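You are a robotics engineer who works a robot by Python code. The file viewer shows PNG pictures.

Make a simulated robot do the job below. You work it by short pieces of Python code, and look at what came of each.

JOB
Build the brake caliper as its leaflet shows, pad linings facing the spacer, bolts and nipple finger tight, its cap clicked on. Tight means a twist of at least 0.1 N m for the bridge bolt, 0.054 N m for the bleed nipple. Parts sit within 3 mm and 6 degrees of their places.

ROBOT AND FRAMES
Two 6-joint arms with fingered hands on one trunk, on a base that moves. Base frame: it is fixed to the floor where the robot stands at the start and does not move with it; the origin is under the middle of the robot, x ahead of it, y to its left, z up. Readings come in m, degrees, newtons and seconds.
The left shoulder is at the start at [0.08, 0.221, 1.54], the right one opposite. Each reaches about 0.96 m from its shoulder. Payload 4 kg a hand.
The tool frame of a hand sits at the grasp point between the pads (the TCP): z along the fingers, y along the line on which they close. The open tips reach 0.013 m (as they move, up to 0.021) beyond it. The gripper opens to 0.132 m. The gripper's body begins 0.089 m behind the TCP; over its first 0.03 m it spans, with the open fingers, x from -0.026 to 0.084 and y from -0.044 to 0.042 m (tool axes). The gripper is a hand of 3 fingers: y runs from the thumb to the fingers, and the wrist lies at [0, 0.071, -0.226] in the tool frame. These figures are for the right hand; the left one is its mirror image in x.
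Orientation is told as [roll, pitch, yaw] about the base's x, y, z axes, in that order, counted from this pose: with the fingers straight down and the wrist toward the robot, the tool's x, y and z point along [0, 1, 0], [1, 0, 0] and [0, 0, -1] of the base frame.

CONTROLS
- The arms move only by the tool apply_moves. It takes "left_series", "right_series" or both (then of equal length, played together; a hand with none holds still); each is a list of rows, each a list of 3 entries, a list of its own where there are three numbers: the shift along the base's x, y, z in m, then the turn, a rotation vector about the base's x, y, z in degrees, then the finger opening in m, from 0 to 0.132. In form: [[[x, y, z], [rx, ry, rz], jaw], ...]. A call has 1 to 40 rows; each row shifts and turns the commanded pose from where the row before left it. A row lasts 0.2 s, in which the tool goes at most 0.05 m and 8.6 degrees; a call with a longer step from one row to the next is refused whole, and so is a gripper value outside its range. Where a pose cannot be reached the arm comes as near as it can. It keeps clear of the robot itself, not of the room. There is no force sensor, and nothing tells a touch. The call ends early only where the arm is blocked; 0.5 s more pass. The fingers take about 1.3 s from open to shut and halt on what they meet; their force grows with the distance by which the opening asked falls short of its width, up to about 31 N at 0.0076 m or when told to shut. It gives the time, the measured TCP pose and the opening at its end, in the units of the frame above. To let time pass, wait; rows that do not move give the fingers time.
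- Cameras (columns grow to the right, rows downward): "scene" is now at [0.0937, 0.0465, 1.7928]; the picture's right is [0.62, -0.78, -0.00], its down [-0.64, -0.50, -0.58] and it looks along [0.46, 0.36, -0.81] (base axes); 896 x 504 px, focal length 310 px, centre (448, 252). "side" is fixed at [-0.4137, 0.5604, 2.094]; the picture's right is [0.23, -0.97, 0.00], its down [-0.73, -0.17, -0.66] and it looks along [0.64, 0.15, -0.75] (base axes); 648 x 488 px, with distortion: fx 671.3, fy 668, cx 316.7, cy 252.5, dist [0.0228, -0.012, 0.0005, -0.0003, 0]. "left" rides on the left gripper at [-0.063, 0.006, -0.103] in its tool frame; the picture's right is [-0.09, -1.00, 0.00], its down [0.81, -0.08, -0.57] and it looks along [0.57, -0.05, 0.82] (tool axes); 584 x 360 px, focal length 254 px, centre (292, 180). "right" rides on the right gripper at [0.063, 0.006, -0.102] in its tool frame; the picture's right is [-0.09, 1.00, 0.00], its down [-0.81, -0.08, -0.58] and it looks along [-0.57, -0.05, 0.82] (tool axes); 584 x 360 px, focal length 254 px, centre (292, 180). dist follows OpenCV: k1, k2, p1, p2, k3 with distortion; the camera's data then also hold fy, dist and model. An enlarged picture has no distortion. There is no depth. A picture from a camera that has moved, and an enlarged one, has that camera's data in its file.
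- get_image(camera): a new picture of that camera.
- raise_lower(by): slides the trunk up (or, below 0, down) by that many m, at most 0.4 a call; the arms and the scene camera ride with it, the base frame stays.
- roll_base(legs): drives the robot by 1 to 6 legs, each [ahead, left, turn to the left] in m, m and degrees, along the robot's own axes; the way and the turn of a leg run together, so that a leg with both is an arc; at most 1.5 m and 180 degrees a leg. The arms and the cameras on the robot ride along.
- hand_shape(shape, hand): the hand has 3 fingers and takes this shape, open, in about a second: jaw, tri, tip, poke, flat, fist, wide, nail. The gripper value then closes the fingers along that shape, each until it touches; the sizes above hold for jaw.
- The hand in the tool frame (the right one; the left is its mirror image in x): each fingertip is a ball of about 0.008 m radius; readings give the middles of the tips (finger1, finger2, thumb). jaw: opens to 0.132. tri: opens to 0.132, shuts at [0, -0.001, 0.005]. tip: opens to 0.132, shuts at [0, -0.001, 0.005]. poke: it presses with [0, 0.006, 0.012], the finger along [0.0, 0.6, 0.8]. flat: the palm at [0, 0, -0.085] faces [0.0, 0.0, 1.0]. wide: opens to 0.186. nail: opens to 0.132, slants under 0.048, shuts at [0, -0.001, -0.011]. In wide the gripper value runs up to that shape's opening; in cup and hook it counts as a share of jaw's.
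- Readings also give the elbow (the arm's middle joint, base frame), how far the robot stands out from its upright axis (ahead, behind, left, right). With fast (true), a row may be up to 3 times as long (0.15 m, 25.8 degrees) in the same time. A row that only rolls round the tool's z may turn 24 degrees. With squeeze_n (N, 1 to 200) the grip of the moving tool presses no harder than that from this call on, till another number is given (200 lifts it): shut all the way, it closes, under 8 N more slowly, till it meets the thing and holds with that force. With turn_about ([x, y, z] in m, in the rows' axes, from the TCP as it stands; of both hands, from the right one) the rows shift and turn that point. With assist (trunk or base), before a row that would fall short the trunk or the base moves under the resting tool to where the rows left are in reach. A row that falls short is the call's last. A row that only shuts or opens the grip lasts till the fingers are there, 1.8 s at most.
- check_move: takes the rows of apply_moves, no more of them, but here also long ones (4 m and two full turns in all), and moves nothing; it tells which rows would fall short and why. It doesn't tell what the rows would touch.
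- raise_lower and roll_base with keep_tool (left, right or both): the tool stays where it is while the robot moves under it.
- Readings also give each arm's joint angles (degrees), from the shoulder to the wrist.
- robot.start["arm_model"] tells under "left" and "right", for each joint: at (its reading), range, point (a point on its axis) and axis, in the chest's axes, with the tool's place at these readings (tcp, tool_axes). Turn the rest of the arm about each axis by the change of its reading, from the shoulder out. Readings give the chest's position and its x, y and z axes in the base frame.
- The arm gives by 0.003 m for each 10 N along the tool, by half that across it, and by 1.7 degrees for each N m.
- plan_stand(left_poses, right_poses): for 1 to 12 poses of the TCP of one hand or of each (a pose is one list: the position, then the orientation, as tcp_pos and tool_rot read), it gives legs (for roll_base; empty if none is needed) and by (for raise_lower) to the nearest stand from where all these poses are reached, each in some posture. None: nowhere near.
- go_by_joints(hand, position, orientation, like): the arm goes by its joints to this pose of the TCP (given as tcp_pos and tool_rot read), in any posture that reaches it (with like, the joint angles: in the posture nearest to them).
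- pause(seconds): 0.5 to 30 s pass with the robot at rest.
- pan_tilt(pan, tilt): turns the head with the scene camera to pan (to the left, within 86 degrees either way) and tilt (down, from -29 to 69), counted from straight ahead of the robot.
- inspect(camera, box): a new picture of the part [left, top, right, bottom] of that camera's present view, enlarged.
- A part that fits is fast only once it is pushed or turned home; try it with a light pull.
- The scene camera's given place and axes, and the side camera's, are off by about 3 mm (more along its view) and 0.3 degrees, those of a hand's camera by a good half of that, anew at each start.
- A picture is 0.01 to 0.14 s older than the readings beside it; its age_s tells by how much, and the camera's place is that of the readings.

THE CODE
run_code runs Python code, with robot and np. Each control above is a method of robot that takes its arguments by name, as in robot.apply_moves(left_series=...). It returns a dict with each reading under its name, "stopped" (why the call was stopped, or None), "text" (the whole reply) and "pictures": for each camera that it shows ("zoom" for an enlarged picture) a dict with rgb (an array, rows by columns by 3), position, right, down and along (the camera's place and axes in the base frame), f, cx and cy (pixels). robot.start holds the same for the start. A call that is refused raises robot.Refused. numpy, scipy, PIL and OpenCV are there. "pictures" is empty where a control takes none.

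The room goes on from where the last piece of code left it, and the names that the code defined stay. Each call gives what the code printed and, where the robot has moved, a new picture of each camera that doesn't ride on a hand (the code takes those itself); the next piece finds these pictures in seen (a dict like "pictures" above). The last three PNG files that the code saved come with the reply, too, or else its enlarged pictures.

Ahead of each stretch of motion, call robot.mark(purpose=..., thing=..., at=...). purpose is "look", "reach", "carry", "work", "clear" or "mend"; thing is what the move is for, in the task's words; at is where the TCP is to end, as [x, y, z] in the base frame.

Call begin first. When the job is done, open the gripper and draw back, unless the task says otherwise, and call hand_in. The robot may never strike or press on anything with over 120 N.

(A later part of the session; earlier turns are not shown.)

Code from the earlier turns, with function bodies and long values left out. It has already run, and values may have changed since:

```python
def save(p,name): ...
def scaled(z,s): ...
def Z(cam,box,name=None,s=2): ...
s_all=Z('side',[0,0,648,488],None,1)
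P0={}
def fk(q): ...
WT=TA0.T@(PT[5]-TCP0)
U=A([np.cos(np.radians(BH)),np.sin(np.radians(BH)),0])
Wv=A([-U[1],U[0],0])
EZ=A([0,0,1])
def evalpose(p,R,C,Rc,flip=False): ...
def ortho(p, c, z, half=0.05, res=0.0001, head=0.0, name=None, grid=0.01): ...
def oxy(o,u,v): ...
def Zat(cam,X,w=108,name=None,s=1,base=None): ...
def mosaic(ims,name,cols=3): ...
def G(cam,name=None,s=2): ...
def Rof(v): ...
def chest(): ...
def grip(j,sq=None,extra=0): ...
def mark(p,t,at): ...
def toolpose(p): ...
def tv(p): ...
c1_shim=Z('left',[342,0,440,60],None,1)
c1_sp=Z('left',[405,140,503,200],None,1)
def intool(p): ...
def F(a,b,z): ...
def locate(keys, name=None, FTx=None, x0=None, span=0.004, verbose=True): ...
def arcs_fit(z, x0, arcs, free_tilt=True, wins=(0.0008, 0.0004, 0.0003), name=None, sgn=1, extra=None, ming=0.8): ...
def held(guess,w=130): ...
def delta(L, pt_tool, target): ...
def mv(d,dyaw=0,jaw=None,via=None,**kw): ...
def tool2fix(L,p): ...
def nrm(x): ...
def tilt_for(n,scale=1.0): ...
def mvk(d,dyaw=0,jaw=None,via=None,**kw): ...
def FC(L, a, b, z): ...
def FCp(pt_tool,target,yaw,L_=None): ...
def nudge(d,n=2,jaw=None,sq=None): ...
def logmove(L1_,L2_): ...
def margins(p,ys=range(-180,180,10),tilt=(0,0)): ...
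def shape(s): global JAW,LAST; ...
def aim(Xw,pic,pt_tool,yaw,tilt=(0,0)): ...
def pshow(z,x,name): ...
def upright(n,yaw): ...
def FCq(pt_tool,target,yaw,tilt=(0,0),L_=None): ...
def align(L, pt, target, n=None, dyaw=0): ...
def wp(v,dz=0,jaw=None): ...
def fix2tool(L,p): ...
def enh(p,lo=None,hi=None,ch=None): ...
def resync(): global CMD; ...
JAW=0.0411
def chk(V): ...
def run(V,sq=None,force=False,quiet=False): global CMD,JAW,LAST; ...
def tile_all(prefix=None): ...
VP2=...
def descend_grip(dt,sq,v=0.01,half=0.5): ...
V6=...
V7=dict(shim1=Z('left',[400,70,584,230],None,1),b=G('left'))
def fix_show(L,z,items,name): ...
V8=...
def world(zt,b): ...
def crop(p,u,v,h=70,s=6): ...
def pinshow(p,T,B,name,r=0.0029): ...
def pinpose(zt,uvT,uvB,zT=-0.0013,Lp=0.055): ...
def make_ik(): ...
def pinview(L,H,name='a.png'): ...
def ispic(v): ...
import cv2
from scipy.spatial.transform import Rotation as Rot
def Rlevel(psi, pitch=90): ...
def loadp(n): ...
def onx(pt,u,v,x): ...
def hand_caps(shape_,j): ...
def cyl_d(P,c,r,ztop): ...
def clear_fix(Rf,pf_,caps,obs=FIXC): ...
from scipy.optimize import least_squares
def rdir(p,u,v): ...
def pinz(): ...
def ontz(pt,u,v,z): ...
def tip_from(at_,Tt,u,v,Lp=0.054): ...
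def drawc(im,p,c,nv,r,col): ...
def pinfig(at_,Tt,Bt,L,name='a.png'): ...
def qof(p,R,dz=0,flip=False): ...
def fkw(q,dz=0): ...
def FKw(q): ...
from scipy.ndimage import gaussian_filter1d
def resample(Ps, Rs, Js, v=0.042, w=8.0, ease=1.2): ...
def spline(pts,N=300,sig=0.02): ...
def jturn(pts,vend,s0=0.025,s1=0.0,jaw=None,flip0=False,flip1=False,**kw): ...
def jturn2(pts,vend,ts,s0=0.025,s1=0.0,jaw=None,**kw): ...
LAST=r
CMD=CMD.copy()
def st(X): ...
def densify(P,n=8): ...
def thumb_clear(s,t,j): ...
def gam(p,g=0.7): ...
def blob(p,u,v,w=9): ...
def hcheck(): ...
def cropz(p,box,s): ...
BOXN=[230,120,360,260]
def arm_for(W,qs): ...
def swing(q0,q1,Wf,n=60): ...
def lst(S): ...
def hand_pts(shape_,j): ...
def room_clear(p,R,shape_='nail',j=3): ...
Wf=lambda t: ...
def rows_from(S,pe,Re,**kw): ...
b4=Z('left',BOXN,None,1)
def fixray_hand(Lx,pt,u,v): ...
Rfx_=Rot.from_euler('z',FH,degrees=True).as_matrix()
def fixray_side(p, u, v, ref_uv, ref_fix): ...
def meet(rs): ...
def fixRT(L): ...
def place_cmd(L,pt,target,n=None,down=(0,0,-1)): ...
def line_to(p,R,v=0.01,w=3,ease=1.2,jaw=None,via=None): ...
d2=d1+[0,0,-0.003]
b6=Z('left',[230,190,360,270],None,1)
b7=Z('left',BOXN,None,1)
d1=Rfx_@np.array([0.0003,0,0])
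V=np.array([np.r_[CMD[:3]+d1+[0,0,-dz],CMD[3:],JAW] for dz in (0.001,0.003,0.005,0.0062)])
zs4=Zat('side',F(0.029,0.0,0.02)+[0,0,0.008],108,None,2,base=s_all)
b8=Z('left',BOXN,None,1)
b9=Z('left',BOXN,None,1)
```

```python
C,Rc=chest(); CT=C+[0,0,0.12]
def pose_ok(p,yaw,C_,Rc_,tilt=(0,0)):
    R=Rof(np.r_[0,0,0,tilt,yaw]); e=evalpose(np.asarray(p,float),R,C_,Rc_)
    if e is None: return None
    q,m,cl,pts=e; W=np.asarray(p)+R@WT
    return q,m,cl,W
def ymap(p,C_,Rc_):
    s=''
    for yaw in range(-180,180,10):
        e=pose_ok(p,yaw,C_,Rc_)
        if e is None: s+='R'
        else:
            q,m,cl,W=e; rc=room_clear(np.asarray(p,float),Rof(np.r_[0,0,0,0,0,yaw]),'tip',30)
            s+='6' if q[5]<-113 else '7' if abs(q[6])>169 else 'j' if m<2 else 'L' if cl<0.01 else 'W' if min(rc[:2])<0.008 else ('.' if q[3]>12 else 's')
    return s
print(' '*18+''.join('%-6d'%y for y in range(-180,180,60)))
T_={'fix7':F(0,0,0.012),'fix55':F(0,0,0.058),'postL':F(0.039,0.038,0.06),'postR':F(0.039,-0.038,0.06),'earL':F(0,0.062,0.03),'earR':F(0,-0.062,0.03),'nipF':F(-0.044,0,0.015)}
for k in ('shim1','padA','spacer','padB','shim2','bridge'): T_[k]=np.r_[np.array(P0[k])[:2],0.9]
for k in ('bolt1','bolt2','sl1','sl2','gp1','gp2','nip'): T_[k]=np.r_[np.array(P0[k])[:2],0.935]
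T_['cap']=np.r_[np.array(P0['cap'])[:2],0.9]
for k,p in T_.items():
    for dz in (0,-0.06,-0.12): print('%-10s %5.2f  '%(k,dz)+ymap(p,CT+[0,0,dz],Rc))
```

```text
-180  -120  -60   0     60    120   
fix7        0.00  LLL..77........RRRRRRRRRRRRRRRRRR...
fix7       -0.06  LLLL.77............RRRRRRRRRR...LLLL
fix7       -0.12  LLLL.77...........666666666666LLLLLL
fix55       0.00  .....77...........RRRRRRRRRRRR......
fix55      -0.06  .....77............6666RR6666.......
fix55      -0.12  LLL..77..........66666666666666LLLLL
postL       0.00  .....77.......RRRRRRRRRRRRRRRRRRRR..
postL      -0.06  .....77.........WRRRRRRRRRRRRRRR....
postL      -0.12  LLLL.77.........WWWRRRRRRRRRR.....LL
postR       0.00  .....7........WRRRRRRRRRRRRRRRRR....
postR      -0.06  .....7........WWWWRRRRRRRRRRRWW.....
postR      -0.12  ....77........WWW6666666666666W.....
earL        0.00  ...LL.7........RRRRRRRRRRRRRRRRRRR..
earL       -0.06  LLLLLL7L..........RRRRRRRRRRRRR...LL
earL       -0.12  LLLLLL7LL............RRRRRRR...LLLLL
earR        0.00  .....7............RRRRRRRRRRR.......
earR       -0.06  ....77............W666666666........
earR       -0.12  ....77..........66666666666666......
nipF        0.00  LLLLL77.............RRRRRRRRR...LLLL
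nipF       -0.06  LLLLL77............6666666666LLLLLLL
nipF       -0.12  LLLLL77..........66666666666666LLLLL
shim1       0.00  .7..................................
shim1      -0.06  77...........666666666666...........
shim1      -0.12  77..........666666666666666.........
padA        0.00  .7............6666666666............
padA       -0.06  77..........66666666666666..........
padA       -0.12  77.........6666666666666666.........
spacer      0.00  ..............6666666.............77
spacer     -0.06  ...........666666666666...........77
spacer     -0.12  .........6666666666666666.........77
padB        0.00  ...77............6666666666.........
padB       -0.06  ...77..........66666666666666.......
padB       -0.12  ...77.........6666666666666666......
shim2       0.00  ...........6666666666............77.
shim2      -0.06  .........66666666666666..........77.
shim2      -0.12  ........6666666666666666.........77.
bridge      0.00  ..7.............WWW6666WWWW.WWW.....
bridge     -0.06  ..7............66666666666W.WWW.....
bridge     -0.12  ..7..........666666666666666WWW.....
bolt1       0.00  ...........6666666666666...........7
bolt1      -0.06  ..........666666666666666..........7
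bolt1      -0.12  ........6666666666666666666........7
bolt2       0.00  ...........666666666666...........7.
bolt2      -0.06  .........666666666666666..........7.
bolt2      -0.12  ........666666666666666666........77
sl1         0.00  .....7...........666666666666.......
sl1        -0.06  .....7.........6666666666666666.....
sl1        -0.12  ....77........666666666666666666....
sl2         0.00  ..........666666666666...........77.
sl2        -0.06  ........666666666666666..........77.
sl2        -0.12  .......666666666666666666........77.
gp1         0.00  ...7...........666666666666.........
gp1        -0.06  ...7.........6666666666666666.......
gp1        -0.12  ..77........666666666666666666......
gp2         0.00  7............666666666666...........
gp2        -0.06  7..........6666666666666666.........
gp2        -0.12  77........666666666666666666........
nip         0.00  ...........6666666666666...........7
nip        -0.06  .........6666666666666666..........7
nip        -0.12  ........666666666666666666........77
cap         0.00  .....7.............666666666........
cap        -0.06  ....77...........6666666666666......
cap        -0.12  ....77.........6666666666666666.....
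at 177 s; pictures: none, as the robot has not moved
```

```python
def tilt_vec(t,head):   # fingertips lean toward heading `head`
    return (t*np.sin(np.radians(head)),-t*np.cos(np.radians(head)))
v=np.r_[0,0,0,tilt_vec(10,32.5),32.5]; print(Rof(v)[:,2])
for dz in (0,-0.02,-0.04,-0.06,-0.09,-0.12):
    row=[]
    for z_ in (0.012,0.035,0.06):
        for t in np.arange(0,25,1.0):
            e=pose_ok(F(0.009,0,z_),32.5,CT+[0,0,dz],Rc,tilt_vec(t,32.5))
            if e is not None and e[0][5]>-111.5 and e[0][3]>18: break
        row.append((z_,float(t),np.round(e[0][[3,5]]).tolist(),room_clear(F(0.009,0,z_),Rof(np.r_[0,0,0,tilt_vec(t,32.5),32.5]),'nail',54)[1]))
    print(dz,row)
for z_ in (0.9,0.92,0.95):
    for t in (0,3,6,10):
        e=pose_ok(np.r_[T_['spacer'][:2],z_],30,CT,Rc,tilt_vec(t,-10)); print('spacer',z_,t,np.round(e[0][5],1),end=' | ')
    print()
```

```text
[ 0.1465  0.0933 -0.9848]
0 [(0.012, 16.0, [21.0, -90.0], np.float64(0.07)), (0.035, 12.0, [19.0, -94.0], np.float64(0.054)), (0.06, 9.0, [23.0, -102.0], np.float64(0.042))]
-0.02 [(0.012, 13.0, [23.0, -95.0], np.float64(0.058)), (0.035, 9.0, [18.0, -99.0], np.float64(0.042)), (0.06, 6.0, [21.0, -105.0], np.float64(0.03))]
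-0.04 [(0.012, 10.0, [23.0, -100.0], np.float64(0.046)), (0.035, 7.0, [23.0, -105.0], np.float64(0.034)), (0.06, 4.0, [24.0, -110.0], np.float64(0.022))]
-0.06 [(0.012, 7.0, [21.0, -103.0], np.float64(0.034)), (0.035, 4.0, [19.0, -107.0], np.float64(0.022)), (0.06, 24.0, [68.0, -113.0], np.float64(0.085))]
-0.09 [(0.012, 4.0, [25.0, -111.0], np.float64(0.022)), (0.035, 24.0, [69.0, -113.0], np.float64(0.085)), (0.06, 24.0, [72.0, -117.0], np.float64(0.085))]
-0.12 [(0.012, 24.0, [70.0, -114.0], np.float64(0.085)), (0.035, 24.0, [73.0, -118.0], np.float64(0.085)), (0.06, 24.0, [76.0, -122.0], np.float64(0.085))]
spacer 0.9 0 -110.4 | spacer 0.9 3 -109.0 | spacer 0.9 6 -107.4 | spacer 0.9 10 -104.8 | 
spacer 0.92 0 -114.0 | spacer 0.92 3 -112.4 | spacer 0.92 6 -110.7 | spacer 0.92 10 -108.1 | 
spacer 0.95 0 -118.9 | spacer 0.95 3 -117.3 | spacer 0.95 6 -115.5 | spacer 0.95 10 -112.8 |
at 177 s; pictures: none, as the robot has not moved
```

```python
zc2=Zat('scene',np.array([0.463,0.36,0.897]),100,None,1.5)
o=ortho(zc2,np.array([0.463,0.355,0.897]),0.897,half=0.085,res=0.00018,head=113,name='a.png')
mosaic([V8['shim2']['rgb'],V8['nip']['rgb'],VP2['nip']['rgb'],c1_shim['rgb']],'b.png',cols=2)
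print({k:np.round(v,4).tolist() for k,v in P0.items()})
```

```text
{'matBL': [0.6281, 0.7947, 0.897], 'matBR': [0.7808, 0.3559, 0.897], 'matFR': [0.4322, 0.2387, 0.897], 'matFL': [0.2814, 0.6766, 0.897], 'seal1': [0.559, 0.7059, 0.9], 'seal2': [0.4833, 0.2827, 0.898], 'pist1': [0.3493, 0.6523, 0.925], 'pist2': [0.3952, 0.4298, 0.925], 'boot1': [0.4655, 0.5497, 0.9], 'boot2': [0.7015, 0.421, 0.904], 'pin1': [0.4696, 0.5125, 0.95], 'pin2': [0.4876, 0.4595, 0.95], 'shim1': [0.6562, 0.5086, 0.904], 'shim2': [0.4633, 0.3406, 0.898], 'padA': [0.5499, 0.4943, 0.91], 'padB': [0.4596, 0.6328, 0.905], 'spacer': [0.6138, 0.3597, 0.907], 'bridge': [0.6218, 0.6145, 0.91], 'bolt1': [0.5042, 0.4056, 0.925], 'bolt2': [0.5232, 0.3532, 0.925], 'sl1': [0.3597, 0.6139, 0.935], 'sl2': [0.5405, 0.2994, 0.935], 'gp1': [0.385, 0.5439, 0.94], 'gp2': [0.4086, 0.4743, 0.94], 'nip': [0.4303, 0.4055, 0.925], 'cap': [0.4514, 0.7186, 0.908]}
at 177 s; pictures: a.png, b.png
```

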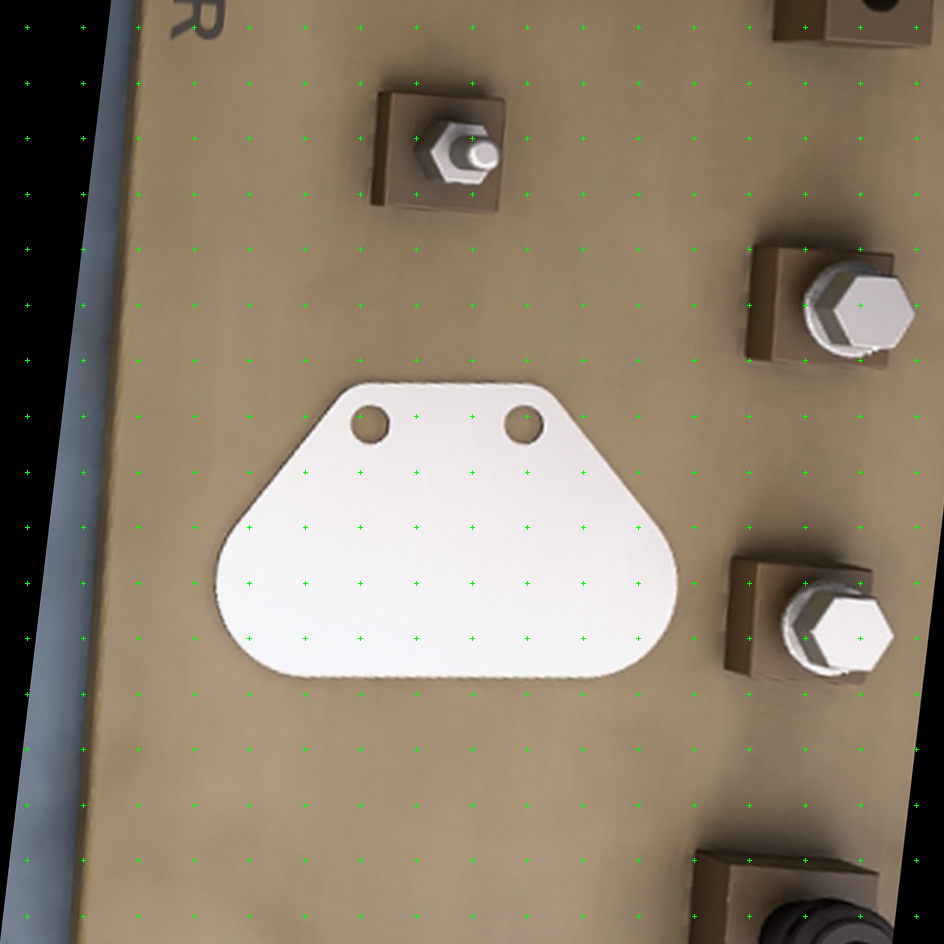

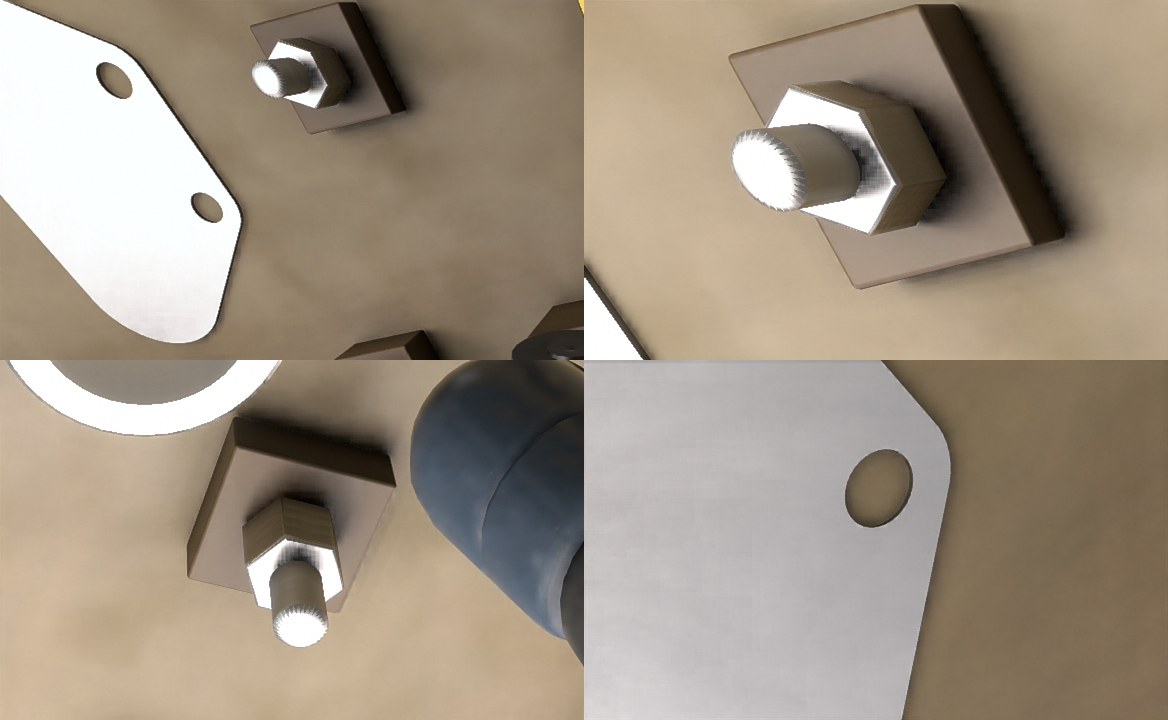

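```python
zc3=Zat('scene',np.array([0.63,0.5,0.9]),110,None,1.5)
o3=ortho(zc3,np.array([0.615,0.52,0.904]),0.9045,half=0.11,res=0.0002,head=4,name='a.png')
zc4=Zat('scene',np.array([0.61,0.38,0.9]),100,None,1.5)
o4=ortho(zc4,np.array([0.61,0.365,0.904]),0.9085,half=0.09,res=0.0002,head=120,name='b.png')
mosaic([V6['shim1']['rgb'],V7['shim1']['rgb'],V6['spacer']['rgb'],c1_sp['rgb'],V6['padA']['rgb'],V6['padB']['rgb']],'c.png',cols=2)
```

```text
at 177 s; pictures: a.png, b.png, c.png
```

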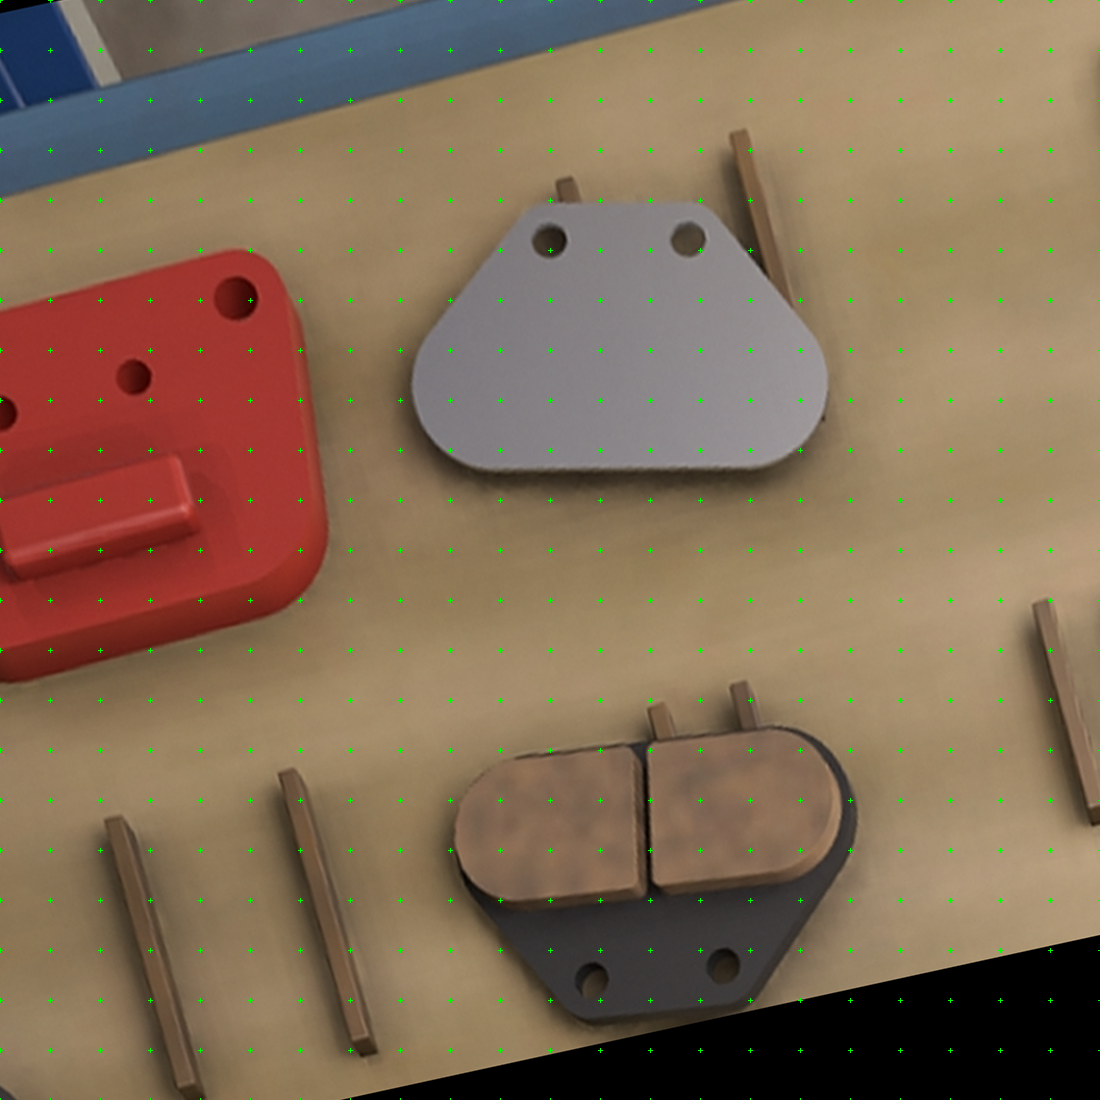

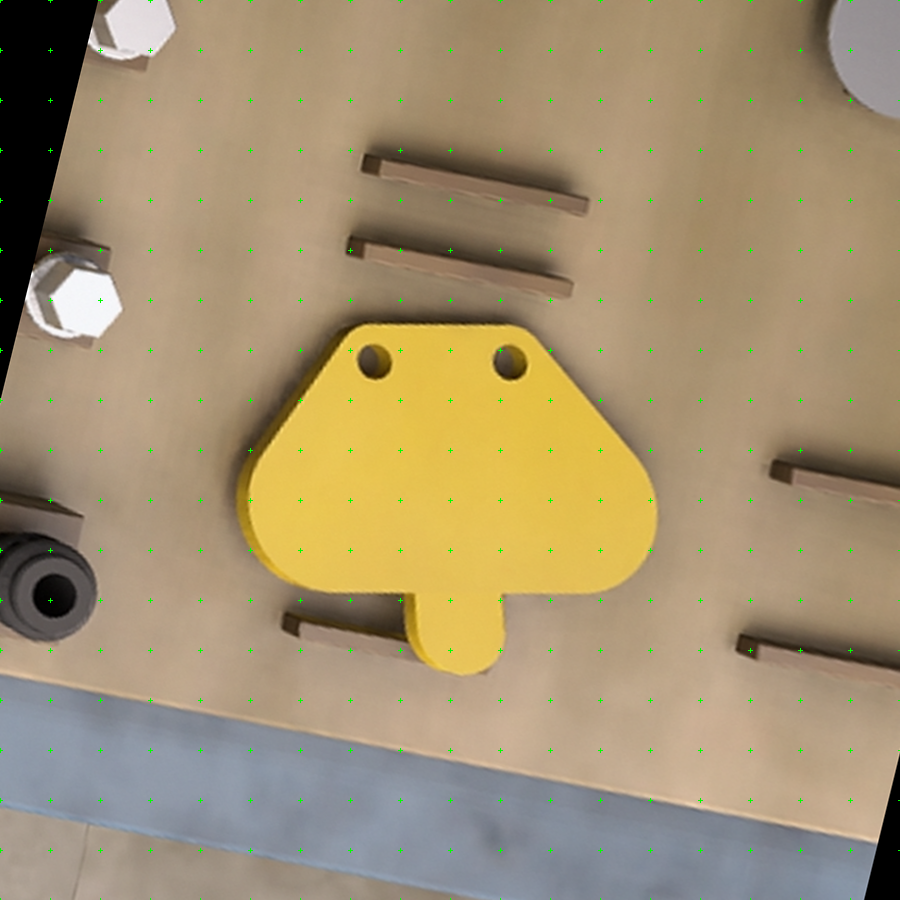

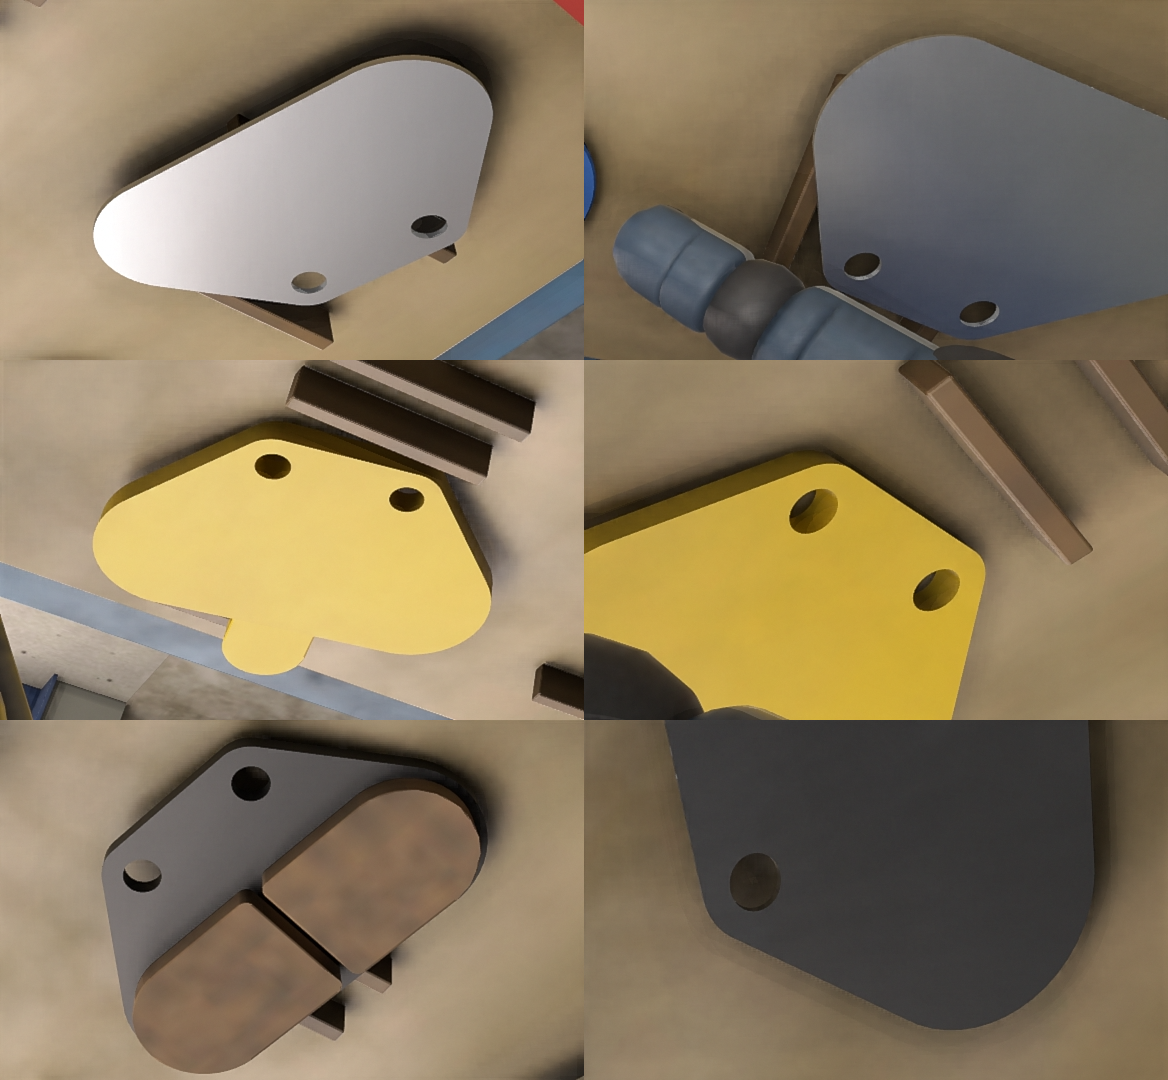

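```python
r=robot.raise_lower(by=0.07); LAST=r; print(r['stopped'],r['left_tcp_pos'],r['chest position'],r['trunk travel left (down, up)'])
CMD=CMD.copy(); CMD[2]+=0.07
C,Rc=chest()
S1=oxy(o3,620,383); print(S1, oxy(o3,549,240),oxy(o3,688,239))
S1=np.array([S1[0],S1[1],0.8965])
Rh=Rof(np.r_[0,0,0,0,0,94.3]); ph=S1+[0.003,0,0.032]
q0=qof(CMD[:3],Rof(CMD),0,True); q1=qof(ph+[0,0,0.02],Rh); print(np.round(q0),np.round(q1),LAST['left_joint angles'])
W0=CMD[:3]+Rof(CMD)@WT; W1=ph+[0,0,0.02]+Rh@WT
Wf=lambda t: W0+(W1-W0)*t+(-0.17*U+0.0*Wv+0.0*EZ)*np.sin(np.pi*t)
S=swing(q0,q1,Wf); lst(S)
print([tuple(map(float,room_clear(p,R,'nail',60))) for q,p,R in S[::5]+[S[-1]]])
```

```text
None [0.5661, 0.9605, 1.0323] [0.0588, 0.2825, 1.5291] [-0.781, 0.059]
[0.6493 0.5084 0.9045] [0.6768 0.5245 0.9045] [0.679  0.4968 0.9045]
[56. 21.  0. 48. 66. 45. 31.] [  38.   11.    0.   86.   40. -103.   86.] [57.3, 18.9, 0.0, 51.1, 67.5, 43.7, 29.4]
[57 21  0 48 66 45 31] tcp [0.567 0.959 1.033] uw 0.845 0.726 tip z 0.993 cam uw 0.852 0.615 tilt 91
[57 10  0 65 64 33 36] tcp [0.577 0.934 1.036] uw 0.846 0.699 tip z 0.997 cam uw 0.823 0.596 tilt 87
[56  2  0 77 62 20 40] tcp [0.589 0.899 1.035] uw 0.847 0.662 tip z 0.997 cam uw 0.801 0.573 tilt 83
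[56 -4  0 86 60  8 45] tcp [0.603 0.856 1.029] uw 0.846 0.617 tip z 0.992 cam uw 0.787 0.546 tilt 78
[55 -9  0 93 57 -5 50] tcp [0.619 0.805 1.019] uw 0.845 0.563 tip z 0.983 cam uw 0.78 0.514 tilt 72
[ 53 -12   0  98  55 -17  54] tcp [0.634 0.748 1.005] uw 0.841 0.505 tip z 0.972 cam uw 0.78 0.478 tilt 65
[ 51 -14   0 101  53 -30  59] tcp [0.648 0.689 0.991] uw 0.835 0.444 tip z 0.96 cam uw 0.785 0.437 tilt 58
[ 48 -13   0 103  51 -42  64] tcp [0.659 0.632 0.977] uw 0.827 0.387 tip z 0.95 cam uw 0.794 0.394 tilt 50
[ 45 -11   0 103  49 -55  68] tcp [0.666 0.583 0.964] uw 0.818 0.338 tip z 0.941 cam uw 0.806 0.354 tilt 41
[ 43  -7   0 101  46 -68  73] tcp [0.668 0.545 0.953] uw 0.808 0.302 tip z 0.936 cam uw 0.821 0.318 tilt 32
[ 41  -1   0  97  44 -80  78] tcp [0.667 0.521 0.946] uw 0.799 0.279 tip z 0.934 cam uw 0.838 0.288 tilt 22
[ 39   5   0  92  42 -93  82] tcp [0.661 0.51  0.944] uw 0.79 0.27 tip z 0.94 cam uw 0.854 0.267 tilt 10
[  38   11    0   86   40 -103   86] tcp [0.652 0.508 0.948] uw 0.781 0.272 tip z 0.952 cam uw 0.865 0.256 tilt 0
[(0.038, 0.036, 0.97), (0.075, 0.046, 0.982), (0.082, 0.059, 0.994), (0.072, 0.073, 1.004), (0.033, 0.086, 0.996), (0.022, 0.095, 0.985), (0.027, 0.107, 0.972), (0.05, 0.142, 0.961), (0.063, 1.0, 0.951), (0.074, 1.0, 0.943), (0.082, 1.0, 0.938), (0.066, 1.0, 0.94), (0.035, 1.0, 0.948)]
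at 178 s; pictures: scene, side
```

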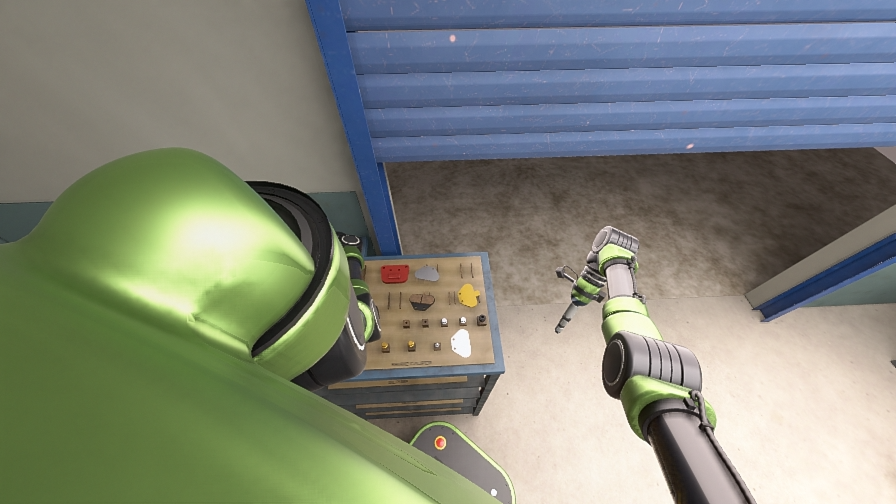

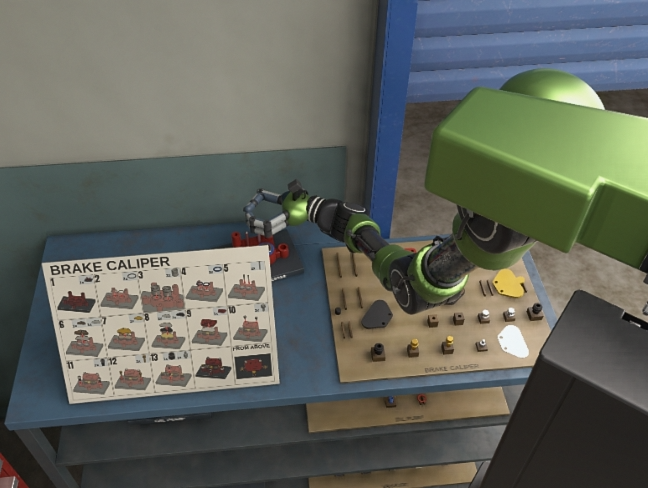

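```python
def swing2(q0,q1,Wf,ff,n=60):
    out=[]
    for t in np.linspace(0,1,n):
        q=arm_for(Wf(t),q0+(q1-q0)*ff(t)); out.append((q,)+FKw(q))
    return out
Wf=lambda t: W0+(W1-W0)*t+(-0.15*U+0.04*EZ)*np.sin(np.pi*t)
S=swing2(q0,q1,Wf,lambda t:t+0.16*np.sin(np.pi*t))
rc=np.array([room_clear(p,R,'nail',60) for q,p,R in S]); print(rc.min(0))
for q,p,R in S[::6]+[S[-1]]: print(np.round(q).astype(int),np.round(p,3),round(p@U,3),round(p@Wv,3))
def rows_from(S,pe,Re,jaw=None,tail=None,jspan=(0.1,0.8),**kw):
    n=len(S); f=np.linspace(0,1,n)
    e0=CMD[:3]-S[0][1]; e1=pe-S[-1][1]
    r0=Rot.from_matrix(Rof(CMD)@S[0][2].T).as_rotvec(); r1=Rot.from_matrix(Re@S[-1][2].T).as_rotvec()
    Ps=[s[1]+e0*(1-x)+e1*x for s,x in zip(S,f)]; Rs=[Rot.from_rotvec(r0*(1-x)+r1*x).as_matrix()@s[2] for s,x in zip(S,f)]
    Js=JAW+((JAW if jaw is None else jaw)-JAW)*np.clip((f-jspan[0])/(jspan[1]-jspan[0]),0,1)
    if tail is not None:
        g=np.clip((f-0.7)/0.3,0,1)**2; Ps=[p+(np.asarray(tail)-pe)*x for p,x in zip(Ps,g)]
    return resample(Ps,Rs,Js,**kw)
V=rows_from(S,ph+[0,0,0.02],Rh,jaw=0.088,tail=ph,jspan=(0.3,0.8),v=0.045,w=8.2)
print(len(V),np.round(V[-1],4),chk(V))
```

```text
[-0.013  0.024  0.947]
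[57 21  0 48 66 45 31] [0.567 0.959 1.033] 0.845 0.726
[56  9  0 70 62 23 40] [0.614 0.924 1.04 ] 0.878 0.678
[56  0  0 84 58  1 48] [0.652 0.86  1.039] 0.894 0.605
[ 55  -6   0  95  55 -19  55] [0.671 0.78  1.028] 0.886 0.523
[ 53 -10   0 102  52 -38  62] [0.672 0.699 1.009] 0.861 0.446
[ 50 -11   0 106  49 -54  68] [0.66  0.628 0.991] 0.827 0.382
[ 47 -10   0 107  46 -67  73] [0.646 0.574 0.975] 0.797 0.336
[ 44  -7   0 105  44 -79  77] [0.639 0.54  0.963] 0.778 0.306
[ 41  -2   0 101  43 -88  81] [0.639 0.52  0.955] 0.773 0.287
[ 39   5   0  94  41 -96  84] [0.646 0.511 0.949] 0.776 0.276
[  38   11    0   86   40 -103   86] [0.652 0.508 0.948] 0.781 0.272
21 [ 0.6523  0.5084  0.9285  0.0002 -0.0003 94.3     0.088 ] ok
at 178 s; pictures: scene, side
```

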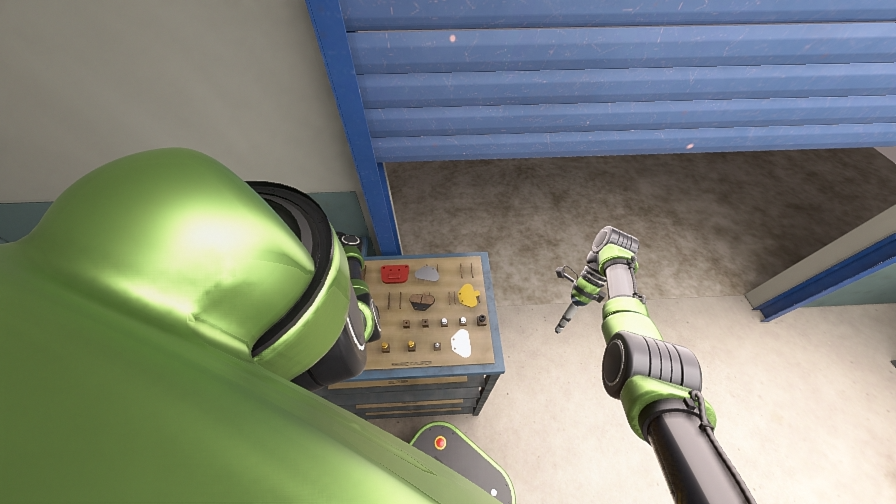

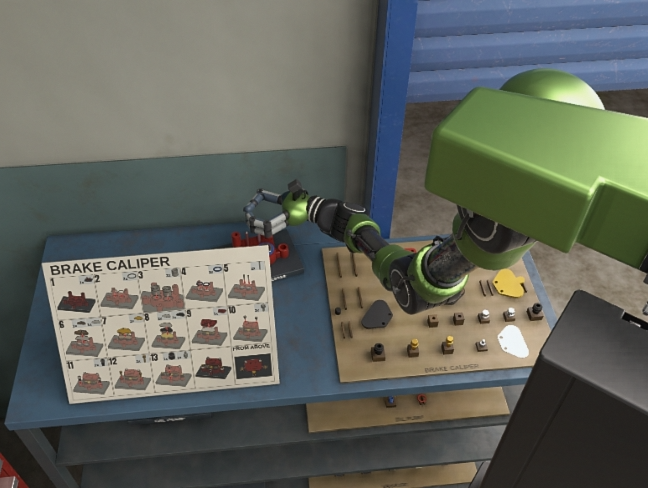

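```python
best=[]
for amp in (0.17,0.2):
  for sk in (0.8,1.0):
    for lead in (-0.04,0,0.04):
        Wf=lambda t: W0+(W1-W0)*t+(-amp*U+0.02*EZ)*np.sin(np.pi*t**sk)
        S=swing2(q0,q1,Wf,lambda t:t+lead*np.sin(np.pi*t),n=31)
        rc=np.array([room_clear(p,R,'nail',12+76*np.clip((i/30-0.5)/0.4,0,1)) for i,(q,p,R) in enumerate(S)])
        wd=min(np.hypot(*(p+R@WT-[0.21,0.46,0])[:2]) for q,p,R in S)
        print(amp,sk,lead,rc[2:-2].min(0),'wrist dist',round(wd,3),'q2',round(min(q[1] for q,_,_ in S)))
```

```text
0.17 0.8 -0.04 [0.018 0.085 0.943] wrist dist 0.289 q2 -14
0.17 0.8 0 [0.027 0.081 0.942] wrist dist 0.289 q2 -14
0.17 0.8 0.04 [0.032 0.078 0.941] wrist dist 0.289 q2 -14
0.17 1.0 -0.04 [0.026 0.057 0.944] wrist dist 0.287 q2 -14
0.17 1.0 0 [0.023 0.054 0.943] wrist dist 0.287 q2 -14
0.17 1.0 0.04 [0.02  0.051 0.942] wrist dist 0.287 q2 -14
0.2 0.8 -0.04 [0.043 0.097 0.943] wrist dist 0.26 q2 -18
0.2 0.8 0 [0.055 0.093 0.942] wrist dist 0.26 q2 -18
0.2 0.8 0.04 [0.063 0.09  0.941] wrist dist 0.26 q2 -18
0.2 1.0 -0.04 [0.057 0.064 0.944] wrist dist 0.257 q2 -19
0.2 1.0 0 [0.053 0.061 0.943] wrist dist 0.257 q2 -19
0.2 1.0 0.04 [0.048 0.057 0.942] wrist dist 0.257 q2 -19
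at 178 s; pictures: none, as the robot has not moved
```

```python
Wf=lambda t: W0+(W1-W0)*t+(-0.195*U+0.02*EZ)*np.sin(np.pi*t**0.85)
S=swing2(q0,q1,Wf,lambda t:t)
V=rows_from(S,ph+[0,0,0.02],Rh,jaw=0.088,tail=ph,jspan=(0.45,0.85),v=0.045,w=8.2)
print(len(V),np.min([room_clear(v[:3],Rof(v),'nail',v[6]*1000) for v in V],0))
t_=chk(V); print(t_); assert t_=='ok'
mark('reach','shim',[ph[0],ph[1],0.897])
run(V,sq=8,force=True); print(LAST['left_joint angles'],LAST['left_fingertips'])
v24=G('left','b.png'); print(tv(v24)-CMD)
z24=Zat('left',S1+[0.008,0,0],330,None,1,base=v24); save(gam(scaled(z24,2)),'a.png')
```

```text
21 [0.035 0.059 0.926]
ok
t 182.8 stop None | tcp [0.6486 0.5085 0.9273] tilt [-0.32  0.28] yaw 94.1 | meas-cmd mm [-3.7  0.1 -1.2] [-0.32  0.28 -0.2 ] | open 0.0888 trunk 1.528
[38.3, 10.3, 0.0, 84.2, 40.2, -101.4, 83.7] [[-0.0114, 0.0521, 0.0054], [0.012, 0.0525, 0.0049], [0.0, -0.053, 0.0038]]
[-0.0049  0.0017 -0.0004 -0.4011  0.3388 -0.2873]
at 183 s; pictures: scene, side, b.png, a.png
```

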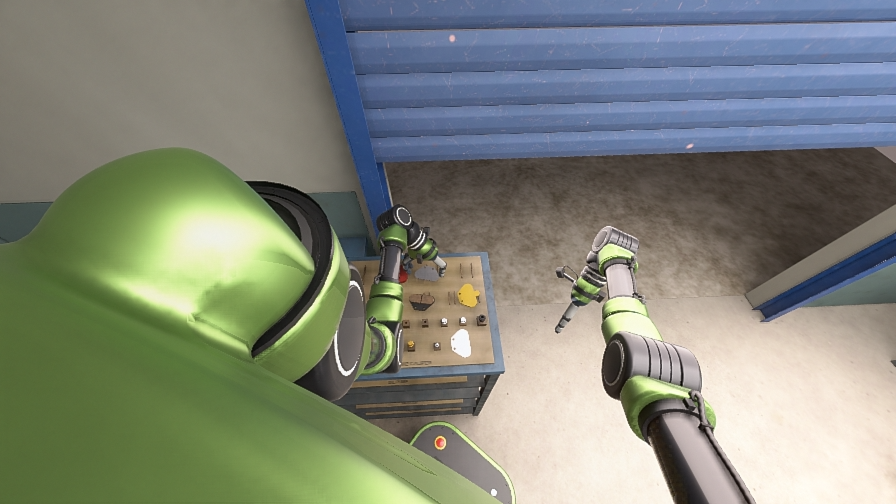

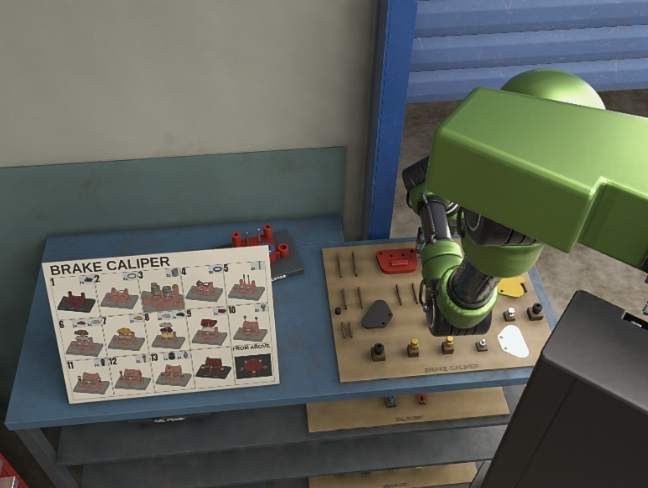

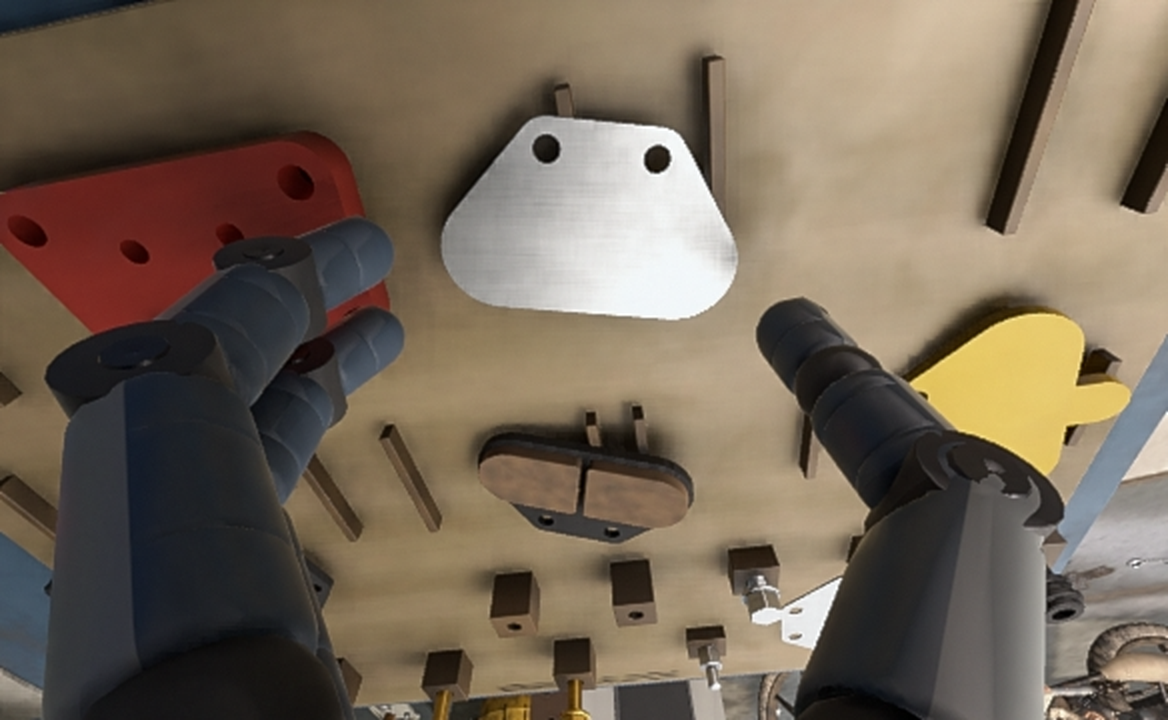

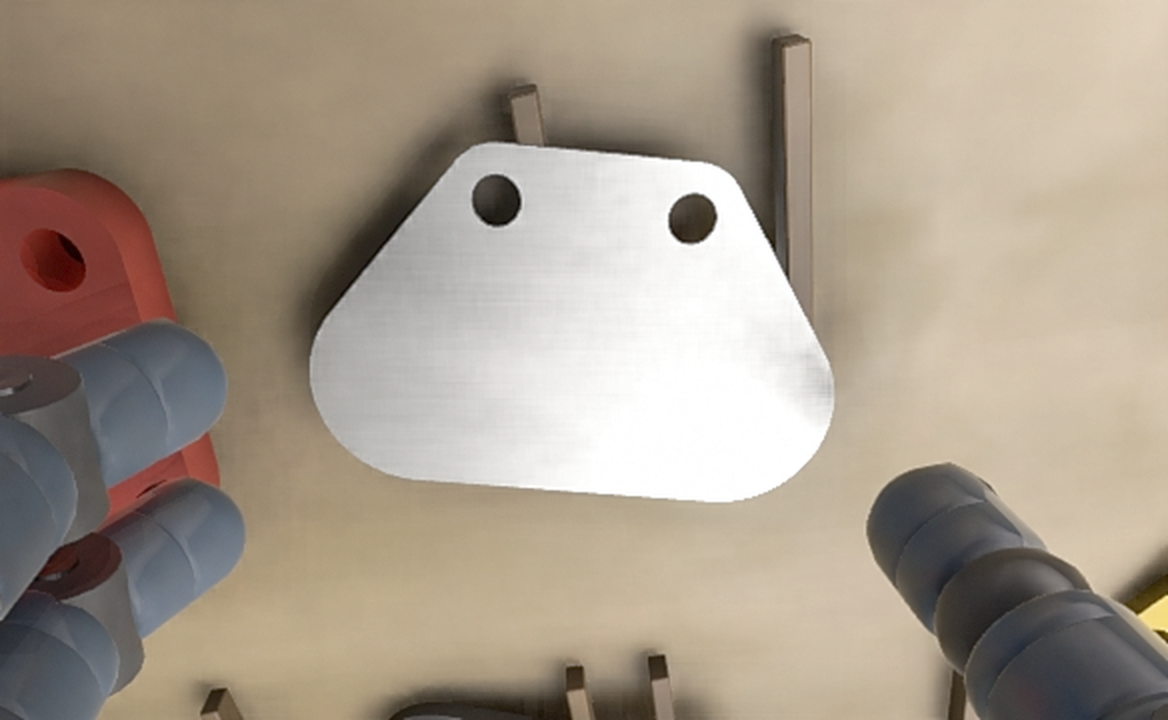

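```python
from scipy.ndimage import map_coordinates, gaussian_filter
def arc_s(c,r,a0,a1,n,sgn=1):
    t=np.radians(np.linspace(a0,a1,n)); d=np.c_[np.cos(t),np.sin(t)]; return np.c_[np.asarray(c)+r*d,sgn*d]
def seg_s(p,q,nv,n): return np.c_[np.linspace(p,q,n),np.tile(nv,(n,1))]
def plate_model(g):
    Rb,bb,ab,rh,rs=g; M_=[]; lab=[]
    for s in (1,-1):
        c1=np.array([ab,s*bb]); c2=np.array([29.,s*14]); d=c2-c1; Ld=np.linalg.norm(d)
        th=np.degrees(np.arctan2(d[1]*s,d[0])+np.arccos((Rb-rs)/Ld)); nv=np.array([np.cos(np.radians(th)),s*np.sin(np.radians(th))])
        parts=[(arc_s(c1,Rb,s*th,s*180,26),'end'),(seg_s(c1+Rb*nv,c2+rs*nv,nv,12),'slant'),(arc_s(c2,rs,0,s*th,5),'corner'),(arc_s(c2,rh,0,352,40,-1),'hole')]
        for m,l in parts: M_.append(m); lab+=[l]*len(m)
    for m,l in ((seg_s((ab-Rb,-bb),(ab-Rb,bb),(-1,0),20),'front'),(seg_s((29+rs,-14),(29+rs,14),(1,0),12),'back')): M_.append(m); lab+=[l]*len(m)
    return np.vstack(M_),np.array(lab)
def projN(p,X):
    d=np.asarray(X)-np.asarray(p['position']); z=d@np.asarray(p['along'])
    return np.c_[p['cx']+p['f']*(d@np.asarray(p['right']))/z,p['cy']+p['f']*(d@np.asarray(p['down']))/z]
def pose_pts(x,Rp,M_):
    R=Rot.from_rotvec(x[3:6]).as_matrix()@Rp
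    return x[:3]+(np.c_[M_[:,:2],np.zeros(len(M_))]/1000)@R.T, np.c_[M_[:,2:4],np.zeros(len(M_))]@R.T, R
def occl(P,o,caps):
    m=np.zeros(len(P),bool)
    for a,b,r in caps:
        for f in np.linspace(0,1,6):
            c=(a+(b-a)*f+[0.5,1.3,0.7])/1000; d=P-o; Ld=np.linalg.norm(d,axis=1); d=d/Ld[:,None]; s=np.clip(d@(c-o),0,Ld)
            m|=np.linalg.norm(o+d*s[:,None]-c,axis=1)<(r+1.2)/1000
    return m
def platefit(pics,p0,Rp,g,model=plate_model,freeg=False,caps=None,wins=(2.0,1.0,0.5,0.35),both=False,skip=None,prior=None,name=None,ming=1.2):
    """pics: tool-frame zooms. p0,Rp: top-face frame (a,b,up) in the tool frame."""
    x=np.r_[p0,0,0,0]; g=np.array(g,float); Gs=[gaussian_filter(p['rgb'].astype(float),(0.8,0.8,0)) for p in pics]
    for win in wins:
        M_,lab=model(g); P,N,R=pose_pts(x,Rp,M_); obs=[]
        for p,Gm in zip(pics,Gs):
            o=np.asarray(p['position']); view=(P-o)/np.linalg.norm(P-o,axis=1)[:,None]
            ok=np.ones(len(P),bool) if both else (N*view).sum(1)>-0.03
            if caps is not None: ok&=~occl(P,o,caps)
            if skip is not None: ok&=~skip(M_,lab)
            ts=np.linspace(-win,win,41)/1000; H_,W_=Gm.shape[:2]; idx=[];uv=[]
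            for i in np.where(ok)[0]:
                q=projN(p,P[i]+ts[:,None]*N[i])
                if q.min()<2 or q[:,0].max()>W_-3 or q[:,1].max()>H_-3: continue
                pr=np.stack([map_coordinates(Gm[:,:,c],[q[:,1]-0.5*0,q[:,0]],order=1) for c in range(3)],1)
                gr=np.linalg.norm(np.gradient(pr,axis=0),axis=1)/np.linalg.norm(q[1]-q[0]); gr=gaussian_filter1d(gr,1.2); k=gr.argmax()
                if k in (0,40) or gr[k]<ming: continue
                kk=k+0.5*(gr[k-1]-gr[k+1])/(gr[k-1]-2*gr[k]+gr[k+1]); idx.append(i); uv.append(q[k]+(q[k+1]-q[k-1])/2*(kk-k))
            if idx: obs.append((p,np.array(idx),np.array(uv)))
        def res(y):
            gg=y[6:] if freeg else g; M2,_=model(gg); P,N,R=pose_pts(y,Rp,M2); out=[]
            for p,idx,uv in obs:
                o=np.asarray(p['position']); D=np.asarray(p['along'])+np.outer((uv[:,0]-p['cx'])/p['f'],p['right'])+np.outer((uv[:,1]-p['cy'])/p['f'],p['down'])
                X=o+D*(((y[:3]-o)@R[:,2])/(D@R[:,2]))[:,None]; out.append(((X-P[idx])*N[idx]).sum(1)*1000)
            if prior: out.append(np.degrees(y[3:5])*prior)
            return np.concatenate(out)
        y=least_squares(res,np.r_[x,g] if freeg else x,loss='soft_l1' if win>0.6 else 'cauchy',f_scale=0.08,x_scale=np.r_[[0.001]*3,[0.01]*3,[1]*len(g)] if freeg else np.r_[[0.001]*3,[0.01]*3]).x
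        x=y[:6]; g=y[6:] if freeg else g; rr=res(y)
    M_,lab=model(g); P,N,R=pose_pts(x,Rp,M_)
    if name:
        ims=[]
        for p in pics:
            im=gam(p)['rgb'].copy()
            for u,v in projN(p,P): cv2.circle(im,(int(round(u)),int(round(v))),1,(0,255,0),-1)
            for pp,idx,uv in obs:
                if pp is p:
                    for u,v in uv: im[int(round(v)),int(round(u))]=(255,0,0)
            ims.append(im)
        mosaic(ims,name,cols=2)
    print('plate at',np.round(x[:3]*1000,2),'a',np.round(R[:,0],4),'up',np.round(R[:,2],4),'n',len(rr),'med',round(np.median(abs(rr)),3),'g',np.round(g,2))
    return x[:3],R,g
def tzooms(pts_tool,ws,base=None):
    base=G('left') if base is None else base; pT,RT=toolpose(base)
    return [intool(Zat('left',pT+RT@np.asarray(p),w,None,1,base=base)) for p,w in zip(pts_tool,ws)]
pT,RT=toolpose(v24)
Rw_=Rot.from_euler('z',4.3,degrees=True).as_matrix(); Rp=RT.T@Rw_; p0=RT.T@(S1-pT); print(p0)
pics=tzooms([p0+Rp@np.array(v)/1000 for v in ((27,0,0),(0,25,0),(0,-25,0),(8,0,0))],(110,130,130,220),v24)
p1,R1,gS=platefit(pics,p0,Rp,(17.4,24.5,0,3.55,7.4),freeg=True,name='a.png',wins=(3,1.5,0.7,0.4,0.35))
print('world top',pT+RT@p1, 'up world',RT@R1[:,2])
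```

```text
[-0.002  -0.0016  0.0316]
plate at [-3.45 -1.61 30.94] a [-0.9999  0.0018  0.0108] up [-0.0109 -0.0099 -0.9999] n 259 med 0.024 g [16.85 24.97  0.3   3.55  7.55]
world top [0.6507 0.5085 0.8972] up world [ 0.0174 -0.0021  0.9998]
at 183 s; pictures: a.png
```

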